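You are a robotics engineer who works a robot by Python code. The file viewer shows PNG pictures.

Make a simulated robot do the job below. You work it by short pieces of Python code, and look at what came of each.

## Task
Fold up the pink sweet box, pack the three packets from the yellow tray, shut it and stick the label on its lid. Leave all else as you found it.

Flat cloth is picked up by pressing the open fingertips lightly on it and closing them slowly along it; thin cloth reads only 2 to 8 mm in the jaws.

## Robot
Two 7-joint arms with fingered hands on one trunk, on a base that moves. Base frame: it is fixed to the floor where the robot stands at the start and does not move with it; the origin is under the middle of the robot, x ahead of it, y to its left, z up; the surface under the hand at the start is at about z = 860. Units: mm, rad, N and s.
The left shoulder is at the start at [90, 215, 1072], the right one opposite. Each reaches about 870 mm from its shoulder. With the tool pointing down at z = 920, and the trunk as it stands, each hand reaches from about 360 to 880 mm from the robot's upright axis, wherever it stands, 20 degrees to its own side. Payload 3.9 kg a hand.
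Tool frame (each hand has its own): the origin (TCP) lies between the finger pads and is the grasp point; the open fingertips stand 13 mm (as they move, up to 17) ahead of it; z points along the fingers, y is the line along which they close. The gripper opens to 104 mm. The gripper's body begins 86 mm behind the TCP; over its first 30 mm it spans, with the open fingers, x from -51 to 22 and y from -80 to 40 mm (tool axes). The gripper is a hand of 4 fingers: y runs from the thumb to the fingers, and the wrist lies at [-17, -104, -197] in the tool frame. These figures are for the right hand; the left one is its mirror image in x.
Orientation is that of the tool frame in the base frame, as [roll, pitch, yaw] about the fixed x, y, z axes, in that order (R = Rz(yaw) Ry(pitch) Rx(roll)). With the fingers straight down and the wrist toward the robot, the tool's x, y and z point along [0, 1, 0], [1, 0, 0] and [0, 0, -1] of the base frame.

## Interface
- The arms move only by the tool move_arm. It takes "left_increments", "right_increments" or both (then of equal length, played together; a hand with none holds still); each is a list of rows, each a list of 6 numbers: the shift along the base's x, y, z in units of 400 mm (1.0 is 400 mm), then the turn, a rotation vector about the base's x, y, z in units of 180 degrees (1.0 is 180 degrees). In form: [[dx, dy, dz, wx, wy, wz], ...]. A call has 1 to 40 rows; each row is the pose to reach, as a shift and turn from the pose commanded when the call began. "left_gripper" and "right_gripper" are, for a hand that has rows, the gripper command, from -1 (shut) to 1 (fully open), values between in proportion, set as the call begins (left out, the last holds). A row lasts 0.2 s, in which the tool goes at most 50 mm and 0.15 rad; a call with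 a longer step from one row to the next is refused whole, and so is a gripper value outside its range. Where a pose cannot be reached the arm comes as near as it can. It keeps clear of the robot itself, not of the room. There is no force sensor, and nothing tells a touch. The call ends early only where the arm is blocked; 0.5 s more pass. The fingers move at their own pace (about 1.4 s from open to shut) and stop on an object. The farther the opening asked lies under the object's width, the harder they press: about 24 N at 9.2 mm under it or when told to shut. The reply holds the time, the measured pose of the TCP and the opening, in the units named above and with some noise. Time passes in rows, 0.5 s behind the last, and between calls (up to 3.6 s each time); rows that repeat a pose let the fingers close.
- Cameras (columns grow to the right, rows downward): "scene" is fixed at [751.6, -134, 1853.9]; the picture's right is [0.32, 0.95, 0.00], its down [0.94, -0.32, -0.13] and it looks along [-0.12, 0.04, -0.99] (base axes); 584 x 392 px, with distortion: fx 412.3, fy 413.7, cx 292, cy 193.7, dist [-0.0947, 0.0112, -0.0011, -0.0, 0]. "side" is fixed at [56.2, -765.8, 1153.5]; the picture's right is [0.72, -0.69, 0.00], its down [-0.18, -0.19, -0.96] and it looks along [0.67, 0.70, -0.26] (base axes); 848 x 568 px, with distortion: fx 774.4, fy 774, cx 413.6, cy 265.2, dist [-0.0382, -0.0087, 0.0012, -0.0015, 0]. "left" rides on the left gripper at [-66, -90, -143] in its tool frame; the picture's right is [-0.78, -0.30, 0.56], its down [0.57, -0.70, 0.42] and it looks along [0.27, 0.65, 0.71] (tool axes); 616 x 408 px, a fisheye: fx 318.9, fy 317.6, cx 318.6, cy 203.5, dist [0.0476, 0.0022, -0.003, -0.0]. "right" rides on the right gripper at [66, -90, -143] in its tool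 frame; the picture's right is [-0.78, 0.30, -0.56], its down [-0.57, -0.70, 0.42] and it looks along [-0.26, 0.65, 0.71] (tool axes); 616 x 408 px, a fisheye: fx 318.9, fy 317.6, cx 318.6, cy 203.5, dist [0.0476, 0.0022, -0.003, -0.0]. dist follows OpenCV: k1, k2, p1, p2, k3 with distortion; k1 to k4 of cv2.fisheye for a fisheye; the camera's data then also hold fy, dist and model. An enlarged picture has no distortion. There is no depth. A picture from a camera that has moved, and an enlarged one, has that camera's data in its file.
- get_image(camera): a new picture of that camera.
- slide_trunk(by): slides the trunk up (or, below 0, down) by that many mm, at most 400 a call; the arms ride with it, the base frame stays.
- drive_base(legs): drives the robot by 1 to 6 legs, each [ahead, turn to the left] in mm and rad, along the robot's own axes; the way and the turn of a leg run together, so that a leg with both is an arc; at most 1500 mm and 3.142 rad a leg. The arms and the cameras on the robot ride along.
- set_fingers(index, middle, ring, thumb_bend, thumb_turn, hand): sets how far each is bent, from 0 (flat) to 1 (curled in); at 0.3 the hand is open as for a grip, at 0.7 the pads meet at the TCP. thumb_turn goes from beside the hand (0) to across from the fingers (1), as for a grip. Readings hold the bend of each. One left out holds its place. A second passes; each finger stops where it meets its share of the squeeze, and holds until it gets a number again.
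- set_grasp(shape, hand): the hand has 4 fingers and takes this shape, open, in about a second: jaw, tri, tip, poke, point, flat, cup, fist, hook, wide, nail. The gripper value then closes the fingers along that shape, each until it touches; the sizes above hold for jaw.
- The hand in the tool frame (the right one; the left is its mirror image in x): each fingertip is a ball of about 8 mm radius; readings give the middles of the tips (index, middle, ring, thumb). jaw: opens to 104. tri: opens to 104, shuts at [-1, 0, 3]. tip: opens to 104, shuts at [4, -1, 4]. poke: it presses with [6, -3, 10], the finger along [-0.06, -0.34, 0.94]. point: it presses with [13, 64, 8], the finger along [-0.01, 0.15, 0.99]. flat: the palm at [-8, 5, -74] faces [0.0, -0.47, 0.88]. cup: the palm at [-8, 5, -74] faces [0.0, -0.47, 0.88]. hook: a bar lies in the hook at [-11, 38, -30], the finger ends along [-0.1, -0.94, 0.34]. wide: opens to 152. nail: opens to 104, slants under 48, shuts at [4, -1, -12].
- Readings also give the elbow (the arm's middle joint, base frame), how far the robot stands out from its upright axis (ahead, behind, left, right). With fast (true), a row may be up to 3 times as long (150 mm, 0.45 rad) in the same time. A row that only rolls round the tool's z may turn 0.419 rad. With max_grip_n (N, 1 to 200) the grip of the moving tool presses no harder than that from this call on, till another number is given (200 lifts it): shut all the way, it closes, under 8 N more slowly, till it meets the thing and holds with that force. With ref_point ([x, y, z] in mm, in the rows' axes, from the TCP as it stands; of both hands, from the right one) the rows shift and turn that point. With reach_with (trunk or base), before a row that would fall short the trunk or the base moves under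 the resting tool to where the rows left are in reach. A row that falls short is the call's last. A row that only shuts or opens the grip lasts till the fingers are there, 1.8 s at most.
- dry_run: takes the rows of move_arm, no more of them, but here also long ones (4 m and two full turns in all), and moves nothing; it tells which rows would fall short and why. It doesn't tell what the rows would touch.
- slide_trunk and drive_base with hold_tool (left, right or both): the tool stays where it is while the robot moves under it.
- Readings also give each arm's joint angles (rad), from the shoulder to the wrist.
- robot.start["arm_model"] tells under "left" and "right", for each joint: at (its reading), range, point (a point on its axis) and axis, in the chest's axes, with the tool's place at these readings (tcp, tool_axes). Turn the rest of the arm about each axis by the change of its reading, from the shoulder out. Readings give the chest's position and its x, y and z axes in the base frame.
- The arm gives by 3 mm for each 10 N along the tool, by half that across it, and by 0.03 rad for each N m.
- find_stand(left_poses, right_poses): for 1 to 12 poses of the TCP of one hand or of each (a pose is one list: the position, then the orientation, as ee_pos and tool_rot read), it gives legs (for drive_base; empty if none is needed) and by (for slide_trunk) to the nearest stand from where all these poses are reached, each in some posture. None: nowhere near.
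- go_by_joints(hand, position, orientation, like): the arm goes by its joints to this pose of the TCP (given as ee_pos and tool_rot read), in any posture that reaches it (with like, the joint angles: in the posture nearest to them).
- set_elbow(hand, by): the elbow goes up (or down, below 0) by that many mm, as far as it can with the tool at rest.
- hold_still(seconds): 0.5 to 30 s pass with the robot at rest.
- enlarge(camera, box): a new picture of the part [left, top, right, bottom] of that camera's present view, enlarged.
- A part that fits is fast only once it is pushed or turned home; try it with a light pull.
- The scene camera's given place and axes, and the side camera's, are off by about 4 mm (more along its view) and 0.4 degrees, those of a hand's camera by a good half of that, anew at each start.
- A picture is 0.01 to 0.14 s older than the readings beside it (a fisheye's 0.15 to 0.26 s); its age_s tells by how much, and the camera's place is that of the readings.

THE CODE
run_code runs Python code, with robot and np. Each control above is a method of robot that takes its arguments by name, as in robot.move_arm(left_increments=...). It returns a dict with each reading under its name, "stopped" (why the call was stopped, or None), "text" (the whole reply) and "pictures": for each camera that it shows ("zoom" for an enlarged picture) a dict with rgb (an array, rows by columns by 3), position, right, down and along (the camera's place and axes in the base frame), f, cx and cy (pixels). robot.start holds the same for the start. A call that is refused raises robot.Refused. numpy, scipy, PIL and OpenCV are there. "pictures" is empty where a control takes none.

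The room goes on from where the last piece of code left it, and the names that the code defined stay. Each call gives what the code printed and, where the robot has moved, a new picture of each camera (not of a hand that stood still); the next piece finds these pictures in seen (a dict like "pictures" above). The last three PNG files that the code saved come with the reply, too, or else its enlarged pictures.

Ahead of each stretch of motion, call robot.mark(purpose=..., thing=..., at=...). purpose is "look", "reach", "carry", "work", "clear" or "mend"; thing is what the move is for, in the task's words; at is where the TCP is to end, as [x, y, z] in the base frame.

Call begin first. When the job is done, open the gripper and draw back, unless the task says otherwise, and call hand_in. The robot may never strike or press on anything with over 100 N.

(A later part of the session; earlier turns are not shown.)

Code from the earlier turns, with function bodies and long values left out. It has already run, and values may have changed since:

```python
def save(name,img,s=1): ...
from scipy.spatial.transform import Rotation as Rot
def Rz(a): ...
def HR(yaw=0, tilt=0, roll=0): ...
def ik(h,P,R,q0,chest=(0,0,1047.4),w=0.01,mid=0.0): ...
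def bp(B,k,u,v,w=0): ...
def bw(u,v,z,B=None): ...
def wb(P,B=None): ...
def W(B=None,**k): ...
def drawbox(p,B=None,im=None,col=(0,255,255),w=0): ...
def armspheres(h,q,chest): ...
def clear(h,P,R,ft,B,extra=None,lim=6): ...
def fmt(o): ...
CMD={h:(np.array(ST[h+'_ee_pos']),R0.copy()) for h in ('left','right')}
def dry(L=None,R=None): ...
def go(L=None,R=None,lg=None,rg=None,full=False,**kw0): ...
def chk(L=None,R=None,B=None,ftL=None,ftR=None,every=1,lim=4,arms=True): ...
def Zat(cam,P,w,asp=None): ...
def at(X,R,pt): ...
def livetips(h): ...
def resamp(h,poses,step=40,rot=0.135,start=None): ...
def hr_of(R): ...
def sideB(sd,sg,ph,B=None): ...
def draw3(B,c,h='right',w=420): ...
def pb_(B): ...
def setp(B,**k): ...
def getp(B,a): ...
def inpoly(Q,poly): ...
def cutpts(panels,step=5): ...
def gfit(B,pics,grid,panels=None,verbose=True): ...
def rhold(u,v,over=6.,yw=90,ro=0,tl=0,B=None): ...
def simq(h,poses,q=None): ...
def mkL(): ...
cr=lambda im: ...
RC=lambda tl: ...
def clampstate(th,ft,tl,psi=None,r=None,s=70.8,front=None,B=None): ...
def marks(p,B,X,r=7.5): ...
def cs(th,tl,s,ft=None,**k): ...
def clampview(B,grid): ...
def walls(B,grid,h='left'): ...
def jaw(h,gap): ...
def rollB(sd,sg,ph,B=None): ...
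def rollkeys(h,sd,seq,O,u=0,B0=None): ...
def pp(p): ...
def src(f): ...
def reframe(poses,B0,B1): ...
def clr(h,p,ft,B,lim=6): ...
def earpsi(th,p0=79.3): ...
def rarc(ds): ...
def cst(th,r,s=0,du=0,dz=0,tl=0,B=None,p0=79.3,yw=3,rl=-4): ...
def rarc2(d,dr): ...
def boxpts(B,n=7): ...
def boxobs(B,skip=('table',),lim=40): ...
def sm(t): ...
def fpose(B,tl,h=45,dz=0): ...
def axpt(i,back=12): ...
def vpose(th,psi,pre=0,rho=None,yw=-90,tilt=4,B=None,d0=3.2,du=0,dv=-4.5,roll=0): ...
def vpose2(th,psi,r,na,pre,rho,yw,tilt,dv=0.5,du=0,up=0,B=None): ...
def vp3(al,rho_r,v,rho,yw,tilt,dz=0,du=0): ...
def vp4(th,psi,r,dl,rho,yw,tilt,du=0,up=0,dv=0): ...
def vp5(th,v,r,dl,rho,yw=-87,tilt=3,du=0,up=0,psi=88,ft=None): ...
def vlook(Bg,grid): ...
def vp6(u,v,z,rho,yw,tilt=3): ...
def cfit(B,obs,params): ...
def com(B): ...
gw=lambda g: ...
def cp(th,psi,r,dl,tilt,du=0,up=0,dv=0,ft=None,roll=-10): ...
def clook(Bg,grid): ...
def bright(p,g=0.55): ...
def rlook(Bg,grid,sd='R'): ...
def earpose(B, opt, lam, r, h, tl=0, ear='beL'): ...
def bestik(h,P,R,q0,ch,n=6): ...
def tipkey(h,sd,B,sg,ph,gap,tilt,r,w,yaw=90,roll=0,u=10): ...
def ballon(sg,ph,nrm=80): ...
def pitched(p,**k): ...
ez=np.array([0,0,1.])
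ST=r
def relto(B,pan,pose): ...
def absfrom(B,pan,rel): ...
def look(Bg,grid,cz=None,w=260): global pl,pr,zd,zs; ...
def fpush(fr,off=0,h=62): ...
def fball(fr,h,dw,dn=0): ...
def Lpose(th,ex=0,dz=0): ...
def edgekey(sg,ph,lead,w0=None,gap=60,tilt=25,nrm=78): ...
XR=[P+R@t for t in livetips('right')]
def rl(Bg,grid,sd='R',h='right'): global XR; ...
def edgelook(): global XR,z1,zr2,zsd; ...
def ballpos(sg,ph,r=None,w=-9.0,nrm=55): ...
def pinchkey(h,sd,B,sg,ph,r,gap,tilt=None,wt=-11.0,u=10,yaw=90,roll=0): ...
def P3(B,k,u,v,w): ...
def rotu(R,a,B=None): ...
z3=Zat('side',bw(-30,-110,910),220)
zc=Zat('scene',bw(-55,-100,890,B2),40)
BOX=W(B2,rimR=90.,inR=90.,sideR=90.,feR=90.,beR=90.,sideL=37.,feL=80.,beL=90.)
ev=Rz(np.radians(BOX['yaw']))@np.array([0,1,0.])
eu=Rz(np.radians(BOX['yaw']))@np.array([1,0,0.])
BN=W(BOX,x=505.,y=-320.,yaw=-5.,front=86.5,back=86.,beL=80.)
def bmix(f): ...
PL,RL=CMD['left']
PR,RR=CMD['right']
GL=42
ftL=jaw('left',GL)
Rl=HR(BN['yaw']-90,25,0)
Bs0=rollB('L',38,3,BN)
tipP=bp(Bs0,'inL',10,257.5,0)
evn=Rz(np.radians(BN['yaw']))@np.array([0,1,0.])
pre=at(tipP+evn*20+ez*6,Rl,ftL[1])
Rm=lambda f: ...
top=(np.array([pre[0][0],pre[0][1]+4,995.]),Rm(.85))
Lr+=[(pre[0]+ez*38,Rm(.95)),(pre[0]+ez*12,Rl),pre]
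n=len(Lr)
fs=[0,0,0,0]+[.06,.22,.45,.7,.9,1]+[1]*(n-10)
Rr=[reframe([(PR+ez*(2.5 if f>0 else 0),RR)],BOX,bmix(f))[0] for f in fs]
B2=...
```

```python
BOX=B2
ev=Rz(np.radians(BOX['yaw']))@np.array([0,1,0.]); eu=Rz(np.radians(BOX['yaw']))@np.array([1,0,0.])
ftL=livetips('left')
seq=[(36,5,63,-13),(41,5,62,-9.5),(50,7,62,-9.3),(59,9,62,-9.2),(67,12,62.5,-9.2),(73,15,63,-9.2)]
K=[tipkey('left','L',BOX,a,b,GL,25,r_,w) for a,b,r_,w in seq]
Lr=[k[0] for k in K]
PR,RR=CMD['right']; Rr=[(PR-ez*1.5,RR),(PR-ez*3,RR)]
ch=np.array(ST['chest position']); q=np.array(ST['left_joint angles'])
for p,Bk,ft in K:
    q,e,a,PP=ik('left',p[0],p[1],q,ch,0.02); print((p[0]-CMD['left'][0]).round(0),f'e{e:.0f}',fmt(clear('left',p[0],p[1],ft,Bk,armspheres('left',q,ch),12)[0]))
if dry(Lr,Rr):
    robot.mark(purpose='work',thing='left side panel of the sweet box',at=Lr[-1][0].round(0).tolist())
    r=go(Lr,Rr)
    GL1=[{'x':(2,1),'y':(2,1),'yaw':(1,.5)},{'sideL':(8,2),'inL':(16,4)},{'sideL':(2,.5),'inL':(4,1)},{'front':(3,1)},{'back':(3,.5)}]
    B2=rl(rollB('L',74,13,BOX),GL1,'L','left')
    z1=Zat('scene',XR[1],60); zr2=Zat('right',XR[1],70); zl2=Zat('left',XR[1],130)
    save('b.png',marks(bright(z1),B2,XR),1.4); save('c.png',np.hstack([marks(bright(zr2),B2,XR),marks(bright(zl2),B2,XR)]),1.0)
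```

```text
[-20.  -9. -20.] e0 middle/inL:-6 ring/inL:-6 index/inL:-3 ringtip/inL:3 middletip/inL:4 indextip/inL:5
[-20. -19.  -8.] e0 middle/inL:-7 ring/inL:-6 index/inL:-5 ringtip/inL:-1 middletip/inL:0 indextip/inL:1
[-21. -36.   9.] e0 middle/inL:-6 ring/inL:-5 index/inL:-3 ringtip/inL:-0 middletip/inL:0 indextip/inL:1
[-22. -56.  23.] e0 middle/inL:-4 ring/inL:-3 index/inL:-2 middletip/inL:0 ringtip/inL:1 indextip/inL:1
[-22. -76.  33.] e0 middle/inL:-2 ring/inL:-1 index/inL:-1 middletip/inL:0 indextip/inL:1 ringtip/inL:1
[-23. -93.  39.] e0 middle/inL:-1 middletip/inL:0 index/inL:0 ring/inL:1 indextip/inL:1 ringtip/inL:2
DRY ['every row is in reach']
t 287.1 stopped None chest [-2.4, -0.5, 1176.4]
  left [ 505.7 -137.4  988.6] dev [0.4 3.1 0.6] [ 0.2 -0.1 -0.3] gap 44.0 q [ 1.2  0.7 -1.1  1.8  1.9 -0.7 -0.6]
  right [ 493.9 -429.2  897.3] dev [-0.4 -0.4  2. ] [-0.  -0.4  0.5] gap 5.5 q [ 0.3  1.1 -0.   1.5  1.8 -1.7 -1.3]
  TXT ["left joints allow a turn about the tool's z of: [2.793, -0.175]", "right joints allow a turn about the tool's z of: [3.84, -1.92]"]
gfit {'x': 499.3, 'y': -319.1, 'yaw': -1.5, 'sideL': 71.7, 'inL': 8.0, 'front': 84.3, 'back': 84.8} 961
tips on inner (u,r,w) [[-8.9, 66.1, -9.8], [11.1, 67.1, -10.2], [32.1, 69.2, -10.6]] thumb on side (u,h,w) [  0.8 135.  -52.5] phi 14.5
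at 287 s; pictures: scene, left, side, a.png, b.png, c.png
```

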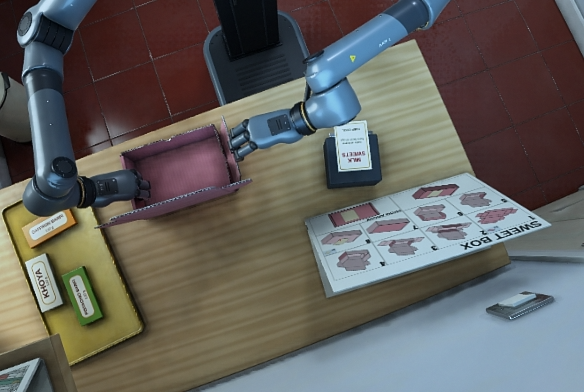

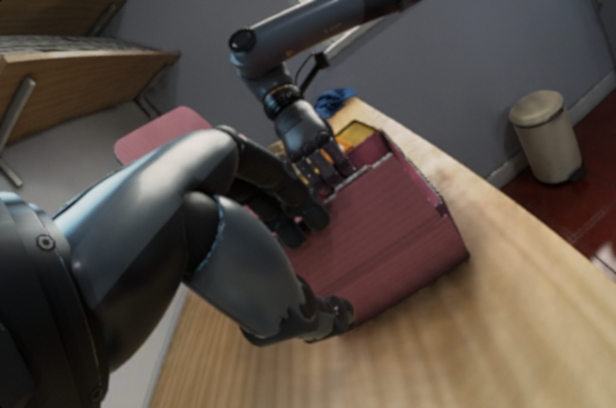

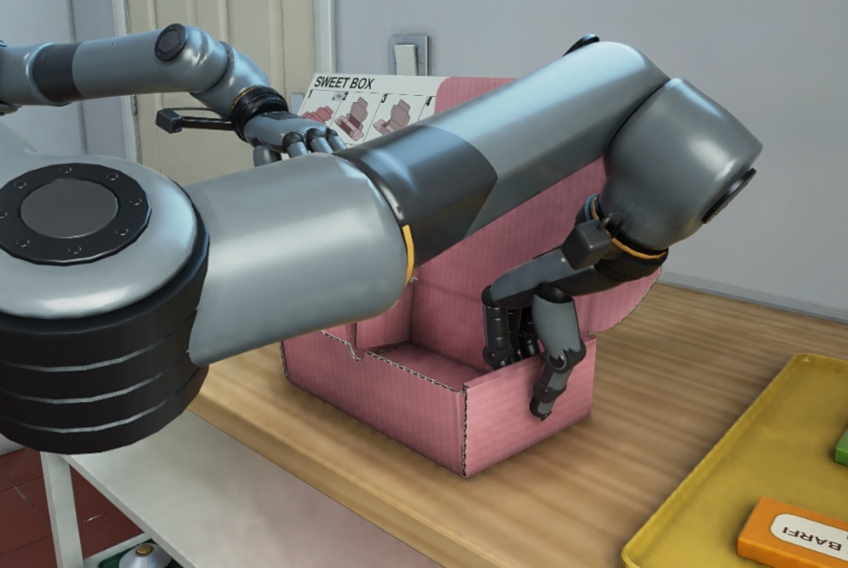

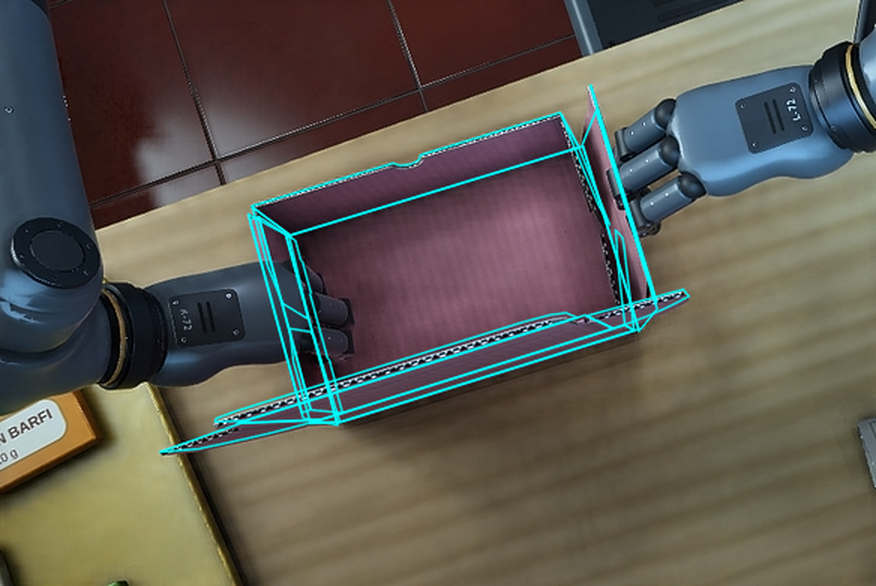

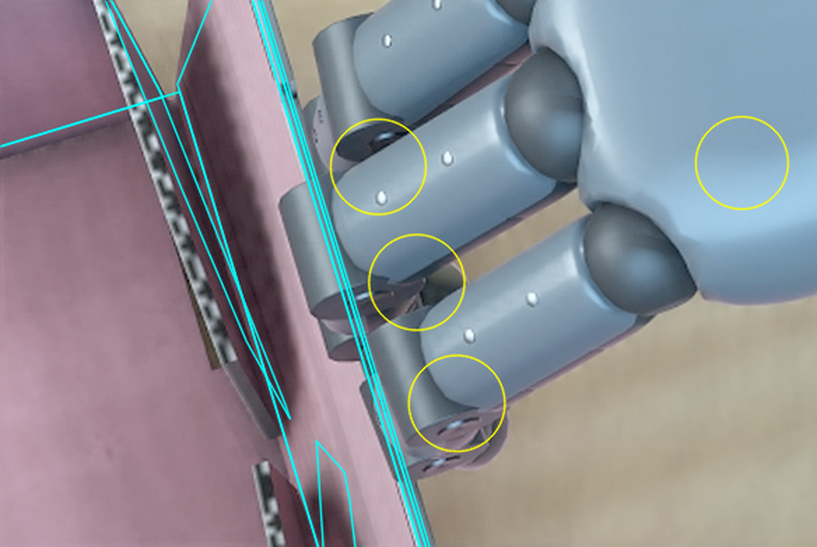

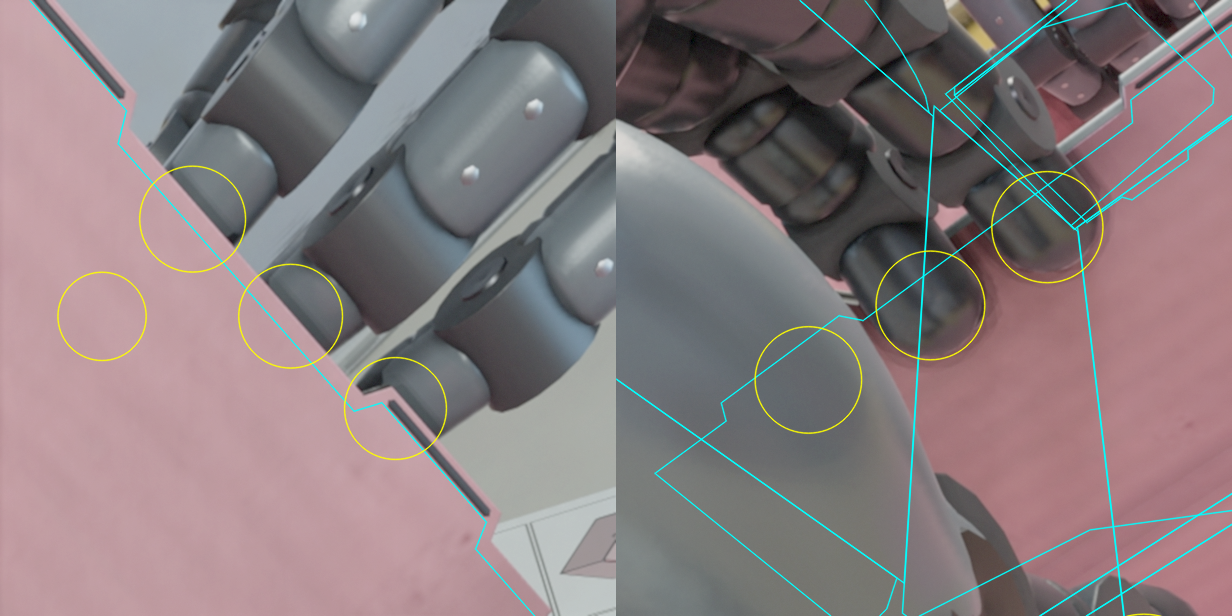

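```python
BOX=W(B2,feL=89.,beL=89.)
seq=[(81,19,60,25),(87,27,57,26),(89,38,53,27),(89,52,48,28),(88,66,44,28),(86.5,80,41,28),(86,92,38,27)]
Lr=[]; q=np.array(ST['left_joint angles'])
for sg,ph,r_,tl in seq:
    p,Bk,ft,tilt,qq=pinchkey('left','L',BOX,sg,ph,r_,GL+1.5,tl); p=(p[0]-ev*1.0,p[1]); Lr.append(p)
    q,e,a,PP=ik('left',p[0],p[1],q,ch,0.02)
    o=clear('left',p[0],p[1],ft,Bk,armspheres('left',q,ch),5)[0]
    print((p[0]-CMD['left'][0]).round(0),'thumb h',round(abs(qq[1])-116.5,1),'w',round(qq[2],1),f'e{e:.0f}',q.round(1),fmt({k:v for k,v in o.items() if k[1] not in('feL','beL')}))
if dry(Lr,None):
    r=go(Lr[:4],None)
    GL2=[{'x':(2,1),'y':(2,1),'yaw':(1,.5)},{'sideL':(10,2),'inL':(24,4)},{'sideL':(2,1),'rimL':(15,5),'inL':(15,5)},{'front':(3,1)},{'back':(3,.5)}]
    B2=rl(rollB('L',89,50,BOX),GL2,'L','left')
```

```text
[ -3. -25.  -0.] thumb h 119.6 w -46.0 e0 [ 1.2  0.7 -1.1  1.8  1.8 -0.6 -0.5] middle/inL:-2 middletip/inL:-1 indextip/inL:-0 index/inL:0 ring/inL:1 ringtip/inL:1
[ -3. -47.  -5.] thumb h 107.7 w -36.4 e0 [ 1.2  0.6 -1.2  1.7  1.8 -0.6 -0.5] middletip/inL:-1 indextip/inL:-1 middle/inL:-0 index/inL:1 ringtip/inL:2 ring/inL:3
[ -4. -60. -13.] thumb h 97.1 w -26.9 e0 [ 1.2  0.6 -1.2  1.7  1.8 -0.6 -0.5] middletip/inL:-1 indextip/inL:-1 middle/inL:1 ringtip/inL:2 index/inL:2 ring/inL:5
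[ -4. -68. -25.] thumb h 85.2 w -19.0 e0 [ 1.2  0.5 -1.2  1.7  1.8 -0.5 -0.5] indextip/inL:-1 middletip/inL:-1 ringtip/inL:3 middle/inL:3 index/inL:4
[ -4. -71. -35.] thumb h 75.2 w -14.5 e0 [ 1.2  0.5 -1.2  1.7  1.8 -0.5 -0.6] indextip/inL:-1 middletip/inL:-0 ringtip/inL:3 middle/inL:4 index/inL:4
[ -4. -72. -44.] thumb h 66.0 w -12.2 e0 [ 1.2  0.5 -1.2  1.7  1.8 -0.5 -0.6] indextip/inL:-1 middletip/inL:-0 thumbtip/sideL:1 thumbtip/rimL:2 ringtip/inL:3 index/inL:5 middle/inL:5
[ -4. -72. -52.] thumb h 58.7 w -12.8 e0 [ 1.2  0.5 -1.2  1.6  1.8 -0.5 -0.6] indextip/inL:-0 middletip/inL:-0 thumbtip/sideL:2 ringtip/inL:3 index/inL:5
DRY ['every row is in reach']
t 288.4 stopped None chest [-0.6, 0.3, 1176.7]
  left [ 503.5 -208.4  964.5] dev [2.3 0.  1.3] [-0.2 -0.2 -0.3] gap 43.9 q [ 1.2  0.5 -1.2  1.7  1.8 -0.6 -0.6]
  right [ 493.9 -429.1  897.3] dev [-0.4 -0.3  2. ] [-0.  -0.4  0.5] gap 5.5 q [ 0.3  1.1 -0.   1.5  1.8 -1.7 -1.3]
  TXT ["left joints allow a turn about the tool's z of: [2.618, 0.0]"]
gfit {'x': 499.2, 'y': -319.3, 'yaw': -1.5, 'sideL': 93.3, 'inL': -4.5, 'rimL': 46.3, 'front': 84.4, 'back': 84.8} 1009
tips on inner (u,r,w) [[-9.6, 45.8, -11.4], [10.4, 45.5, -11.7], [32.4, 45.8, -14.2]] thumb on side (u,h,w) [  0.3  83.4 -25.7] phi 41.9
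at 288 s; pictures: scene, left, side, a.png, b.png, c.png
```

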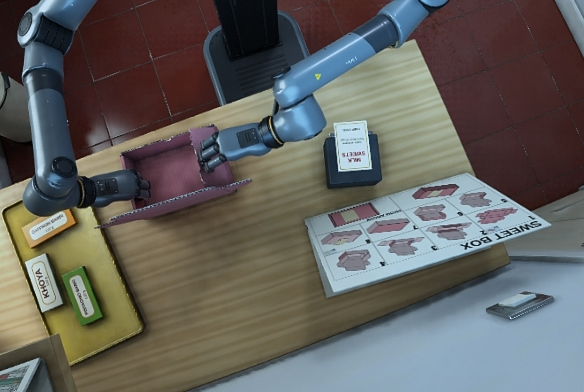

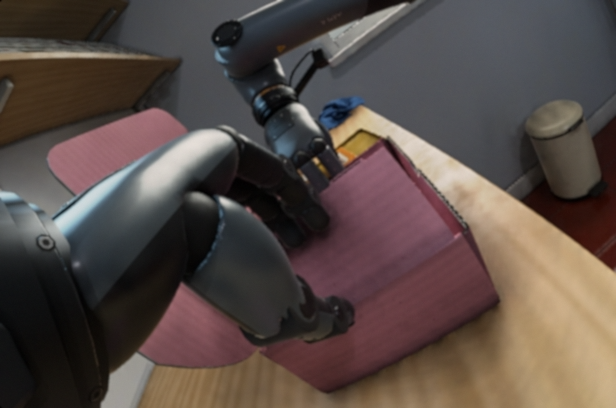

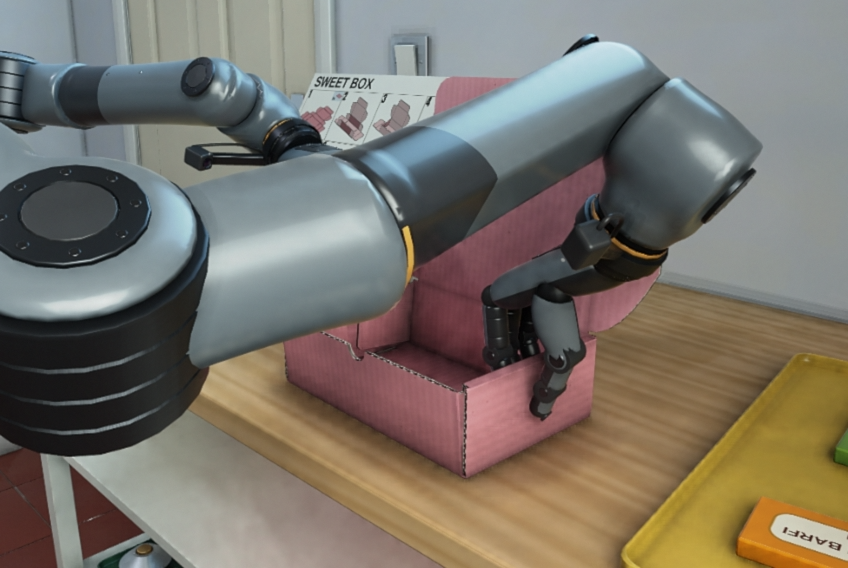

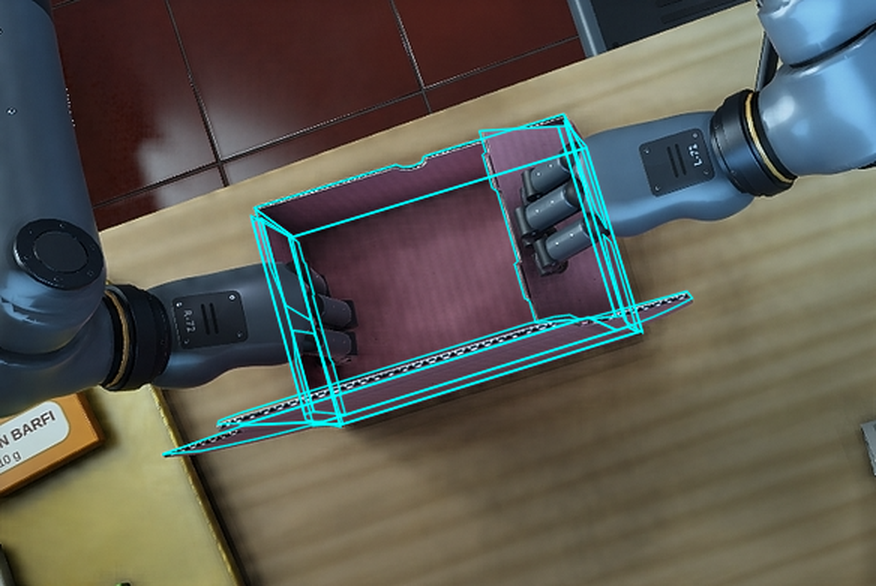

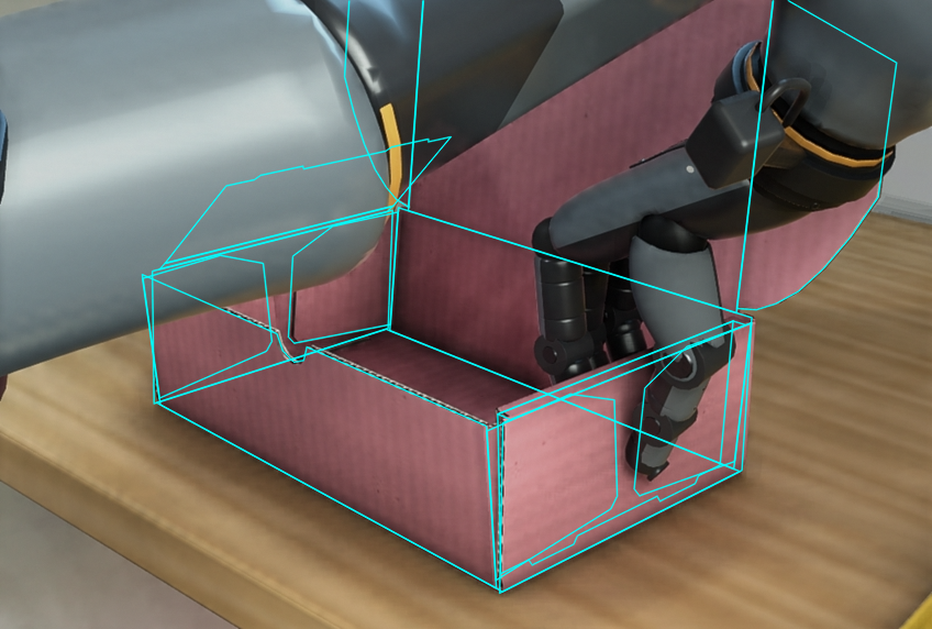

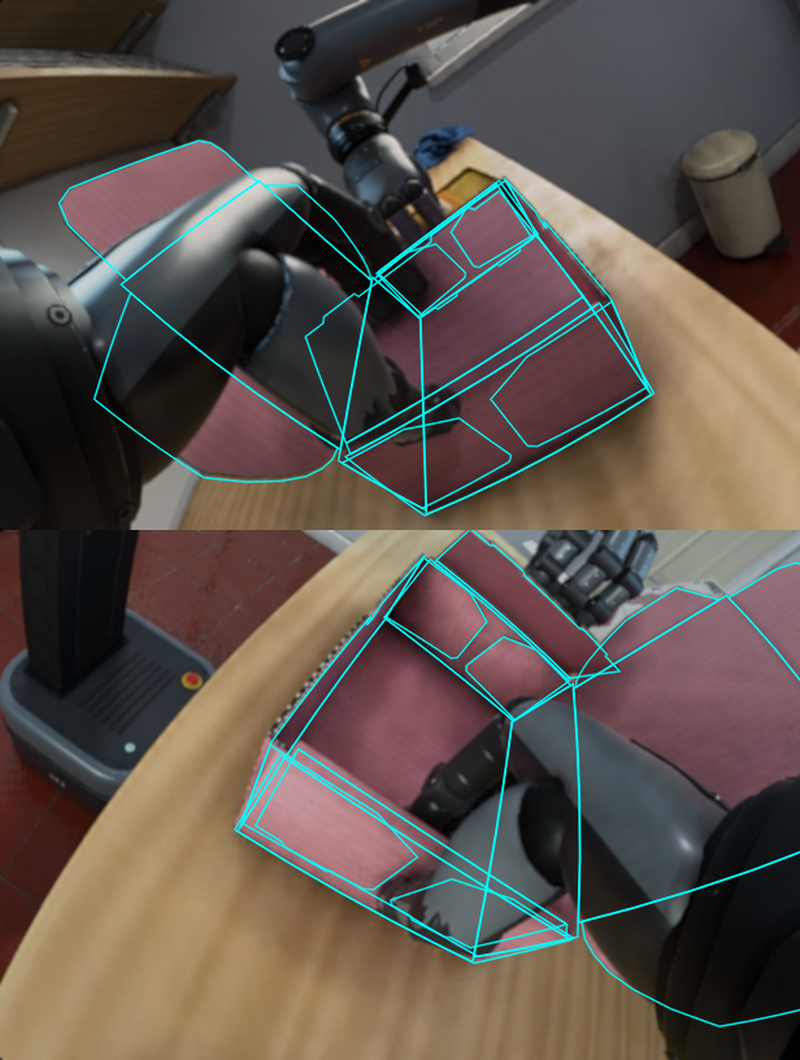

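```python
Lr2=Lr[4:]
for sg,ph,r_,tl in ((87,102,37,25.5),(88,112,39,22.5),(88,122,41,21),(88,132,45,21)):
    p,Bk,ft,tilt,qq=pinchkey('left','L',BOX,sg,ph,r_,GL+1.5,tl); Lr2.append((p[0]-ev*.5-ez*1.0,p[1]))
    print((p[0]-CMD['left'][0]).round(0),'thumb h',round(abs(qq[1])-116.5,1),'w',round(qq[2],1))
if dry(Lr2,None):
    r=go(Lr2,None,full=True)
    GL3=[{'x':(2,1),'y':(2,1),'yaw':(1,.5)},{'sideL':(6,2),'inL':(20,4)},{'sideL':(2,1),'rimL':(20,5),'inL':(20,5)},{'front':(3,1)},{'back':(3,.5)}]
    B2=rl(W(BOX,sideL=89,rimL=75,inL=55),GL3,'L','left')
    zr2=Zat('right',bw(0,100,900),170); save('b.png',drawbox(bright(zr2),B2),1.2)
```

```text
[ -0.  -5. -34.] thumb h 52.2 w -12.9
[ -0.  -8. -41.] thumb h 46.4 w -11.8
[ -0.  -8. -49.] thumb h 39.5 w -12.0
[ -0.  -9. -59.] thumb h 29.7 w -11.8
DRY ['every row is in reach']
t 290.3 stopped None chest [-1.8, -0.7, 1172.8]
  left [ 502.3 -216.9  904.8] dev [1.3 0.6 1.3] [-0.3  0.1  0.1] gap 43.7 q [ 1.2  0.5 -1.3  1.6  1.7 -0.5 -0.5]
     wide [0.53, 0.53, 0.53, 0.53, 1.0] [[-8.9, 29.3, 3.7], [10.9, 28.7, 4.2], [31.9, 29.6, 1.2], [-0.4, -30.9, 2.5]] [365.1, 259.2, 1106.7]
  right [ 494.1 -429.1  897.4] dev [-0.2 -0.3  2.1] [-0.  -0.4  0.5] gap 4.8 q [ 0.3  1.1 -0.   1.5  1.8 -1.7 -1.3]
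     jaw [0.7, 0.7, 0.7, 0.64, 1.0] [[6.6, 5.7, 4.1], [-10.6, 8.0, 3.7], [-30.8, 8.1, -0.2], [0.0, -13.1, 1.5]] [157.8, -475.9, 1058.9]
  TXT ["left joints allow a turn about the tool's z of: [1.222, 0.0]"]
gfit {'x': 499.5, 'y': -319.1, 'yaw': -1.6, 'sideL': 91.1, 'inL': 62.7, 'rimL': 71.3, 'front': 84.6, 'back': 85.3} 894
tips on inner (u,r,w) [[-11.5, 38.4, -11.6], [8.5, 37.9, -11.2], [29.5, 36.0, -13.6]] thumb on side (u,h,w) [ -2.2  30.9 -14. ] phi 134.0
at 290 s; pictures: scene, left, side, a.png, c.png, b.png
```

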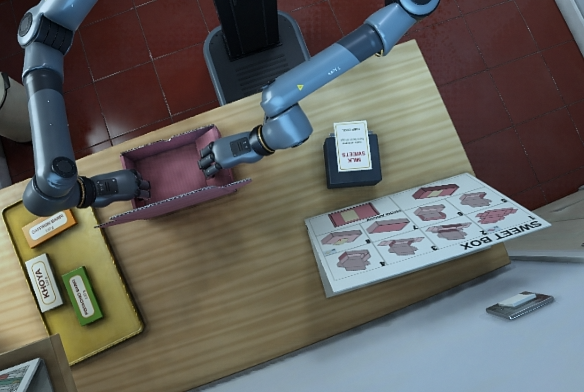

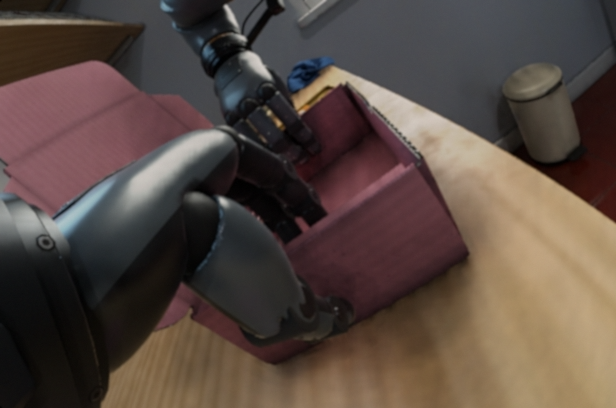

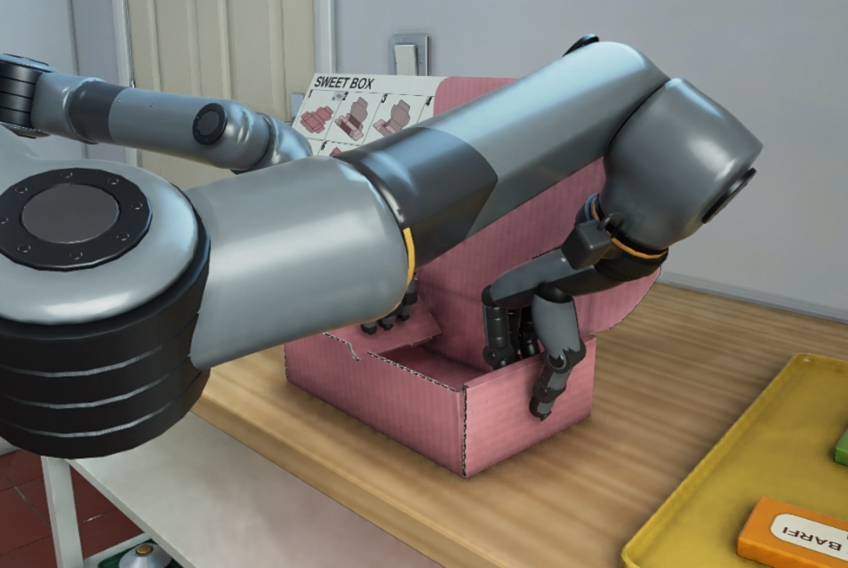

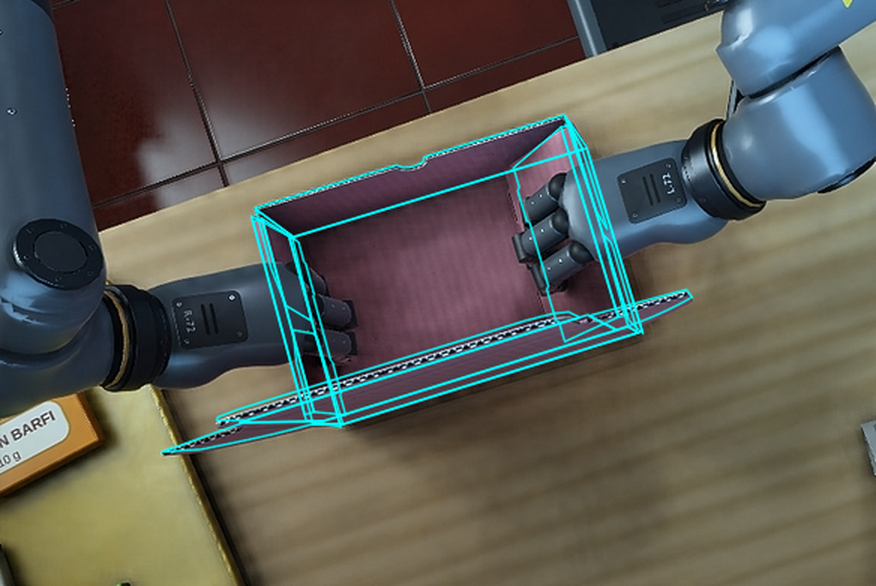

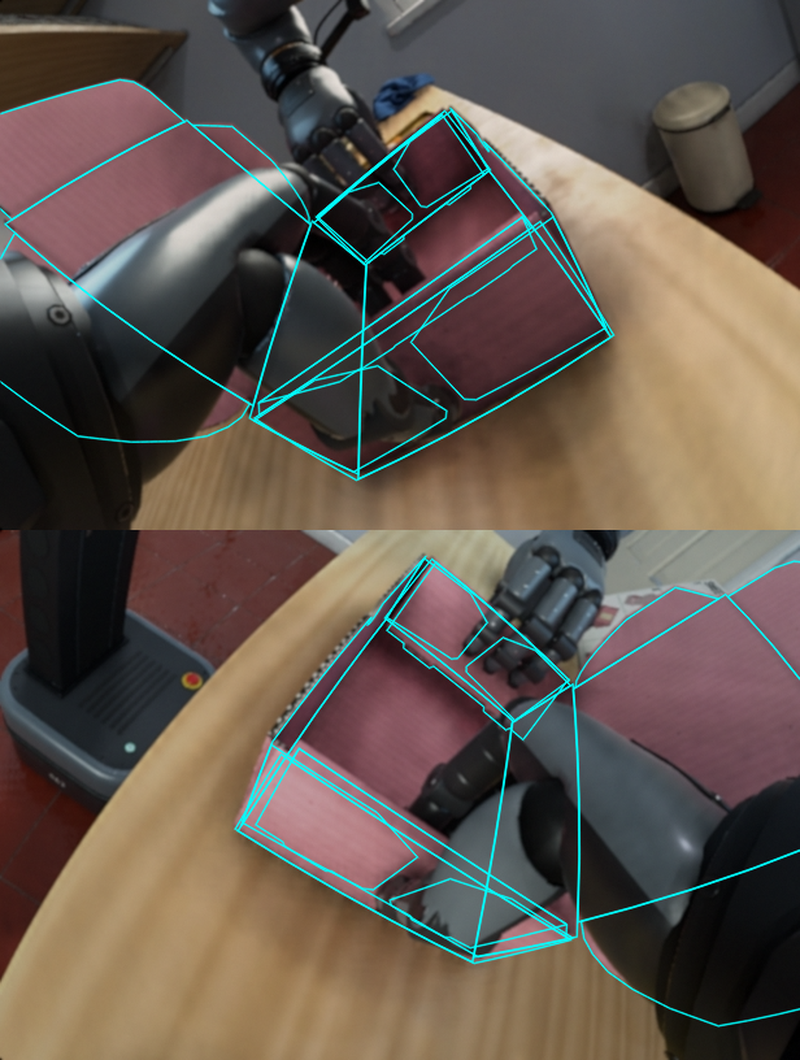

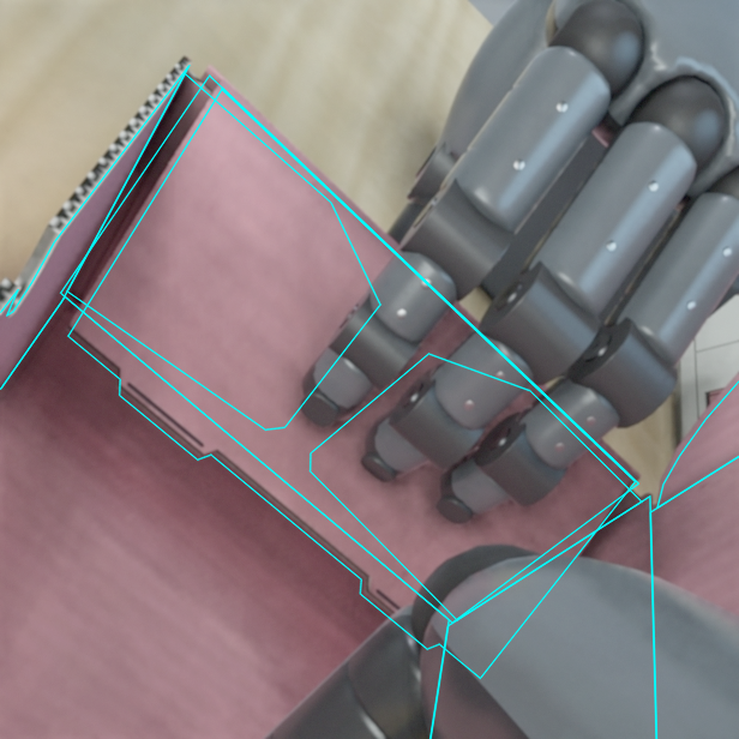

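```python
BOX=W(B2)
Lr=[]; q=np.array(ST['left_joint angles'])
for sg,ph,r_,g,tl in ((89,142,45,35,16),(89,151,45,28,11),(89,158,45,23,7)):
    p,Bk,ft,tilt,qq=pinchkey('left','L',BOX,sg,ph,r_,g,tl); Lr.append((p[0]-ev*.5,p[1]))
    q,e,a,PP=ik('left',p[0],p[1],q,ch,0.02)
    print(wb(p[0]).round(1),(p[0]-CMD['left'][0]).round(1),'thumb h',round(abs(qq[1])-116.5,1),'w',round(qq[2],1),q.round(2),clr('left',p,ft,Bk,3))
p,Bk,ft,tilt,qq=pinchkey('left','L',BOX,90,180,43,9,2); print(wb(p[0]).round(1))
print(dry(Lr+[p],None))
```

```text
[ -1.  102.  900.3] [ 0.3  0.3 -3.1] thumb h 28.8 w -9.2 [ 1.3  0.4 -1.3  1.6  1.7 -0.6 -0.4] thumbtip/sideL:-1 indextip/inL:-1 middletip/inL:0 ringtip/inL:1
[ -1.  103.6 897.6] [ 0.4  1.9 -5.9] thumb h 28.7 w -8.2 [ 1.4  0.4 -1.4  1.5  1.7 -0.6 -0.4] thumbtip/sideL:-2 indextip/inL:-0 middletip/inL:0 ringtip/inL:1 thumb/sideL:2 thumbtip/feL:2
[ -1.  105.4 895.5] [ 0.4  3.7 -7.9] thumb h 28.5 w -8.0 [ 1.4  0.4 -1.4  1.5  1.6 -0.7 -0.3] thumbtip/sideL:-2 indextip/inL:-0 middletip/inL:-0 ringtip/inL:1 thumb/sideL:1 thumbtip/feL:2 thumbtip/beL:3
[ -1.  113.6 890.8]
DRY ['every row is in reach']
True
at 290 s; pictures: scene, side
```

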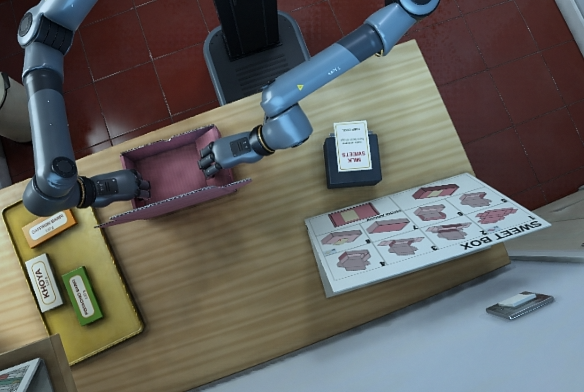

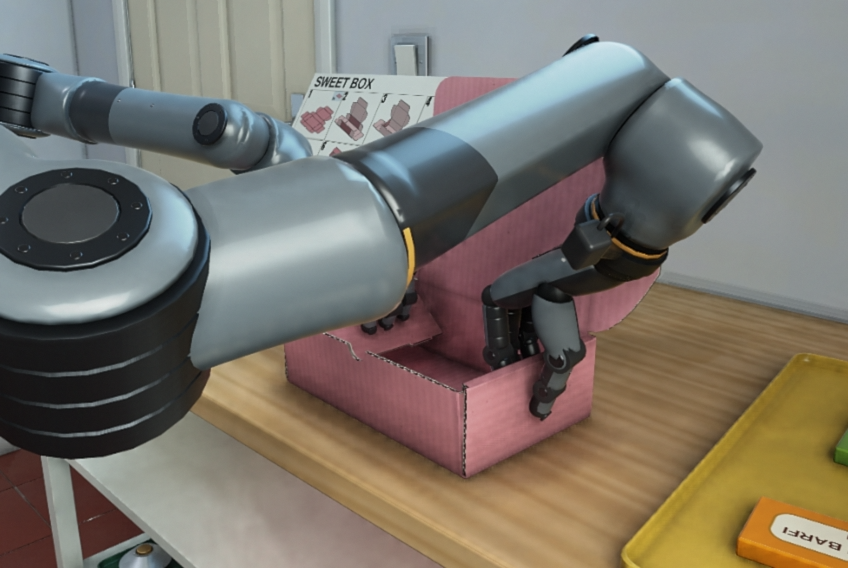

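```python
Lr=[(p[0]+ev*k,p[1]) for p,k in zip(Lr,(2,2.5,2.5))]
r=go(Lr,None,lg=gw(25),max_grip_n=9,full=True)
B2=rl(W(BOX,sideL=89,rimL=88,inL=68),GL3,'L','left')
zr2=Zat('right',bw(0,100,900),170); save('b.png',bright(zr2)['rgb'],1.2)
```

```text
t 291.4 stopped None chest [-1.7, -1.1, 1172.7]
  left [ 502.7 -212.1  895.2] dev [ 1.2 -0.3 -0.3] [-0.3 -0.   0.1] gap 36.8 q [ 1.4  0.4 -1.4  1.5  1.6 -0.7 -0.3]
     wide [0.55, 0.55, 0.56, 0.59, 1.0] [[-10.2, 26.8, 3.0], [11.3, 28.4, 3.1], [32.6, 25.8, -0.4], [-0.4, -20.3, 1.8]] [374.7, 230.6, 1138.7]
  right [ 494.1 -429.1  897.4] dev [-0.2 -0.3  2.1] [ 0.1 -0.4  0.6] gap 4.7 q [ 0.3  1.1 -0.   1.5  1.8 -1.7 -1.3]
     jaw [0.7, 0.7, 0.7, 0.64, 1.0] [[7.0, 6.6, 3.8], [-10.6, 8.0, 3.7], [-30.8, 8.1, -0.2], [0.0, -13.1, 1.5]] [157.8, -475.9, 1058.9]
  TXT ["left joints allow a turn about the tool's z of: [1.047, -0.175]"]
gfit {'x': 499.7, 'y': -319.0, 'yaw': -1.7, 'sideL': 91.0, 'inL': 80.7, 'rimL': 75.3, 'front': 85.4, 'back': 85.3} 880
tips on inner (u,r,w) [[-9.4, 45.1, -10.5], [10.6, 44.3, -11.2], [31.6, 41.7, -12.7]] thumb on side (u,h,w) [-1.7 30.4 -8. ] phi 156.0
at 293 s; pictures: scene, left, side, a.png, c.png, b.png
```

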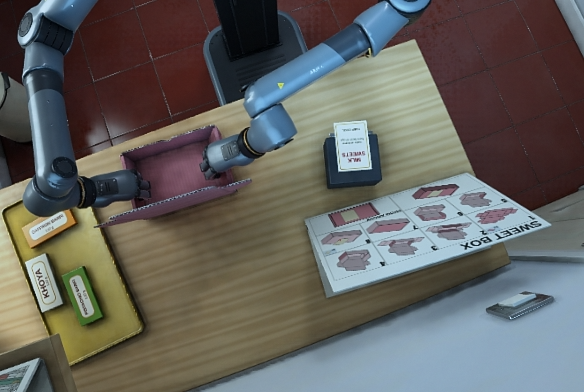

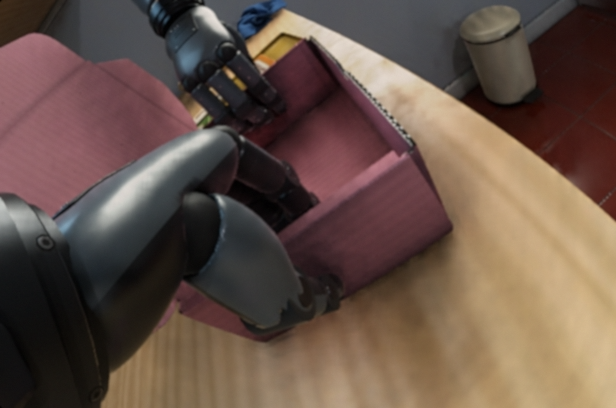

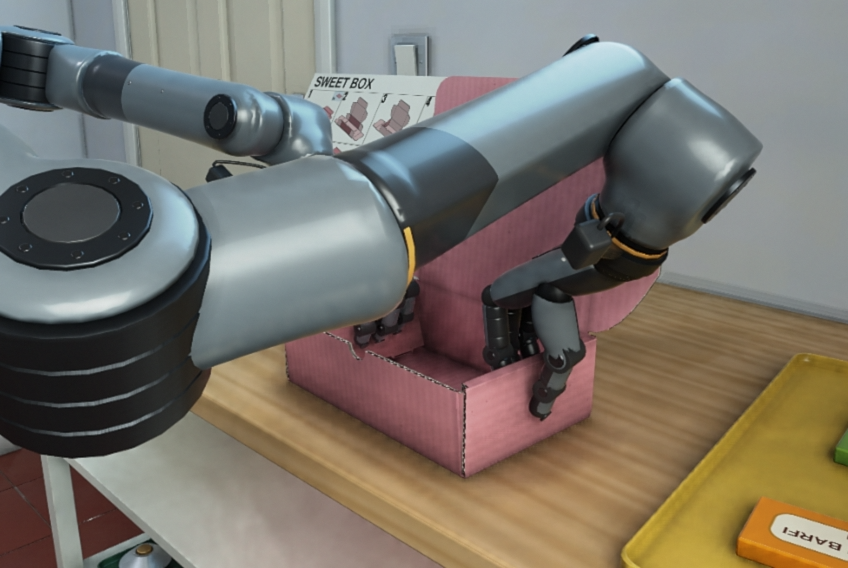

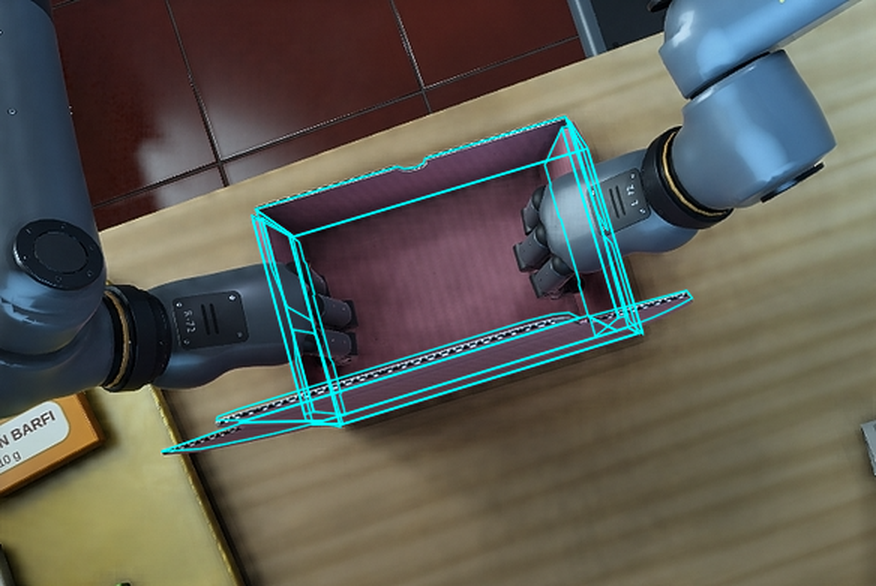

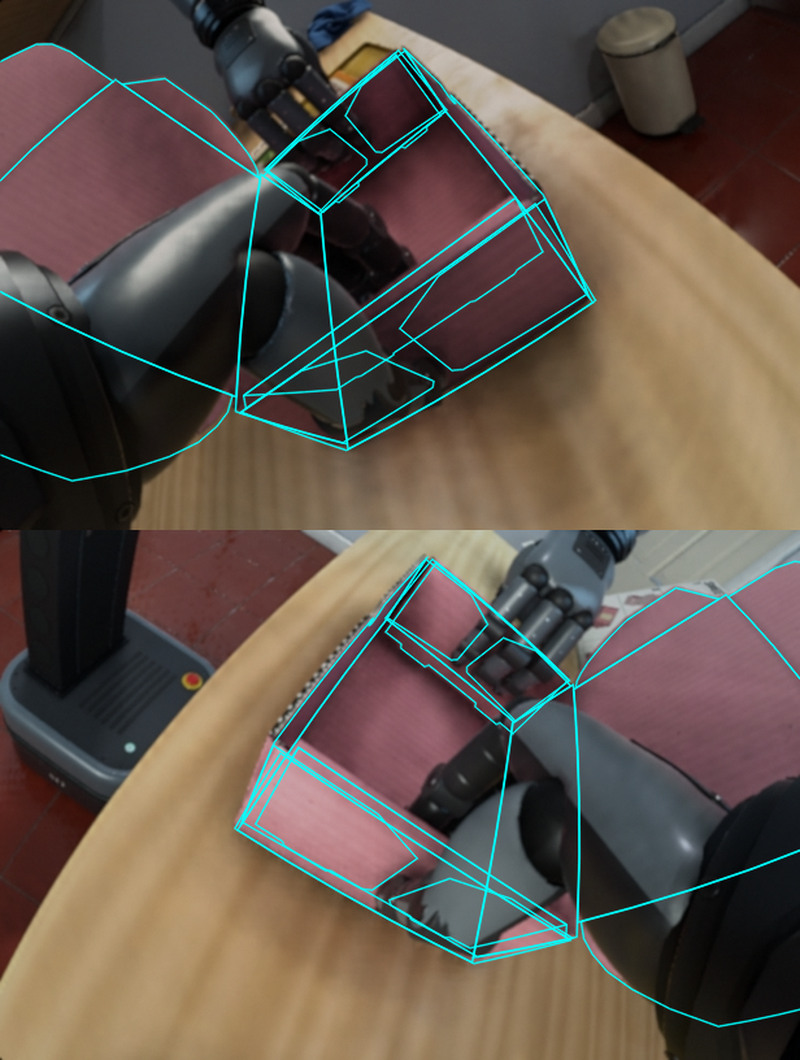

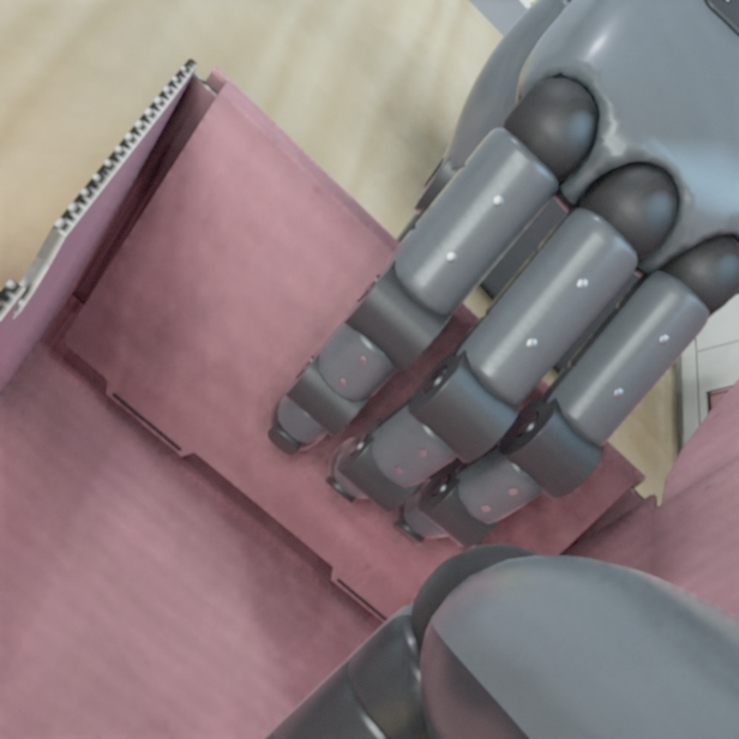

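```python
PL,RL=CMD['left']; print(hr_of(rotu(RL,-5)))
Lr=[(PL+ez*.7+ev*2,rotu(RL,-2)),(PL+ez*1.5+ev*4,rotu(RL,-5.5)),(PL+ez*2.2+ev*6,rotu(RL,-9)),(PL+ez*2.5+ev*6.5,rotu(RL,-11))]
r=go(Lr,None,lg=-1,max_grip_n=200,full=True)
zr2=Zat('right',bw(0,100,900),170); save('b.png',bright(zr2)['rgb'],1.2)
z1=Zat('scene',bw(0,100,900),90); save('a.png',bright(z1)['rgb'],1.4)
```

```text
[-92.  12.   0.]
t 293.9 stopped None chest [-1.5, -0.7, 1176.4]
  left [ 502.8 -204.1  897.8] dev [ 1.1  1.2 -0.2] [ 0.  -0.3  0.3] gap 16.7 q [ 1.3  0.5 -1.3  1.6  1.7 -0.6 -0.5]
     wide [0.67, 0.66, 0.63, 0.65, 1.0] [[-8.0, 14.2, 2.9], [10.9, 15.2, 2.1], [31.1, 17.5, -1.4], [-0.5, -6.6, 1.1]] [365.5, 264.4, 1116.0]
  right [ 496.1 -430.6  897.4] dev [ 1.8 -1.8  2.1] [ 0.  -0.3  0.4] gap 4.5 q [ 0.3  1.1 -0.   1.5  1.8 -1.7 -1.3]
     jaw [0.7, 0.7, 0.71, 0.64, 1.0] [[6.9, 6.0, 4.1], [-10.6, 8.0, 3.7], [-30.4, 8.0, -2.1], [0.4, -13.4, 2.5]] [158.3, -476.1, 1064.3]
  TXT ["left joints allow a turn about the tool's z of: [1.396, 0.0]"]
at 294 s; pictures: scene, left, side, b.png, a.png
```

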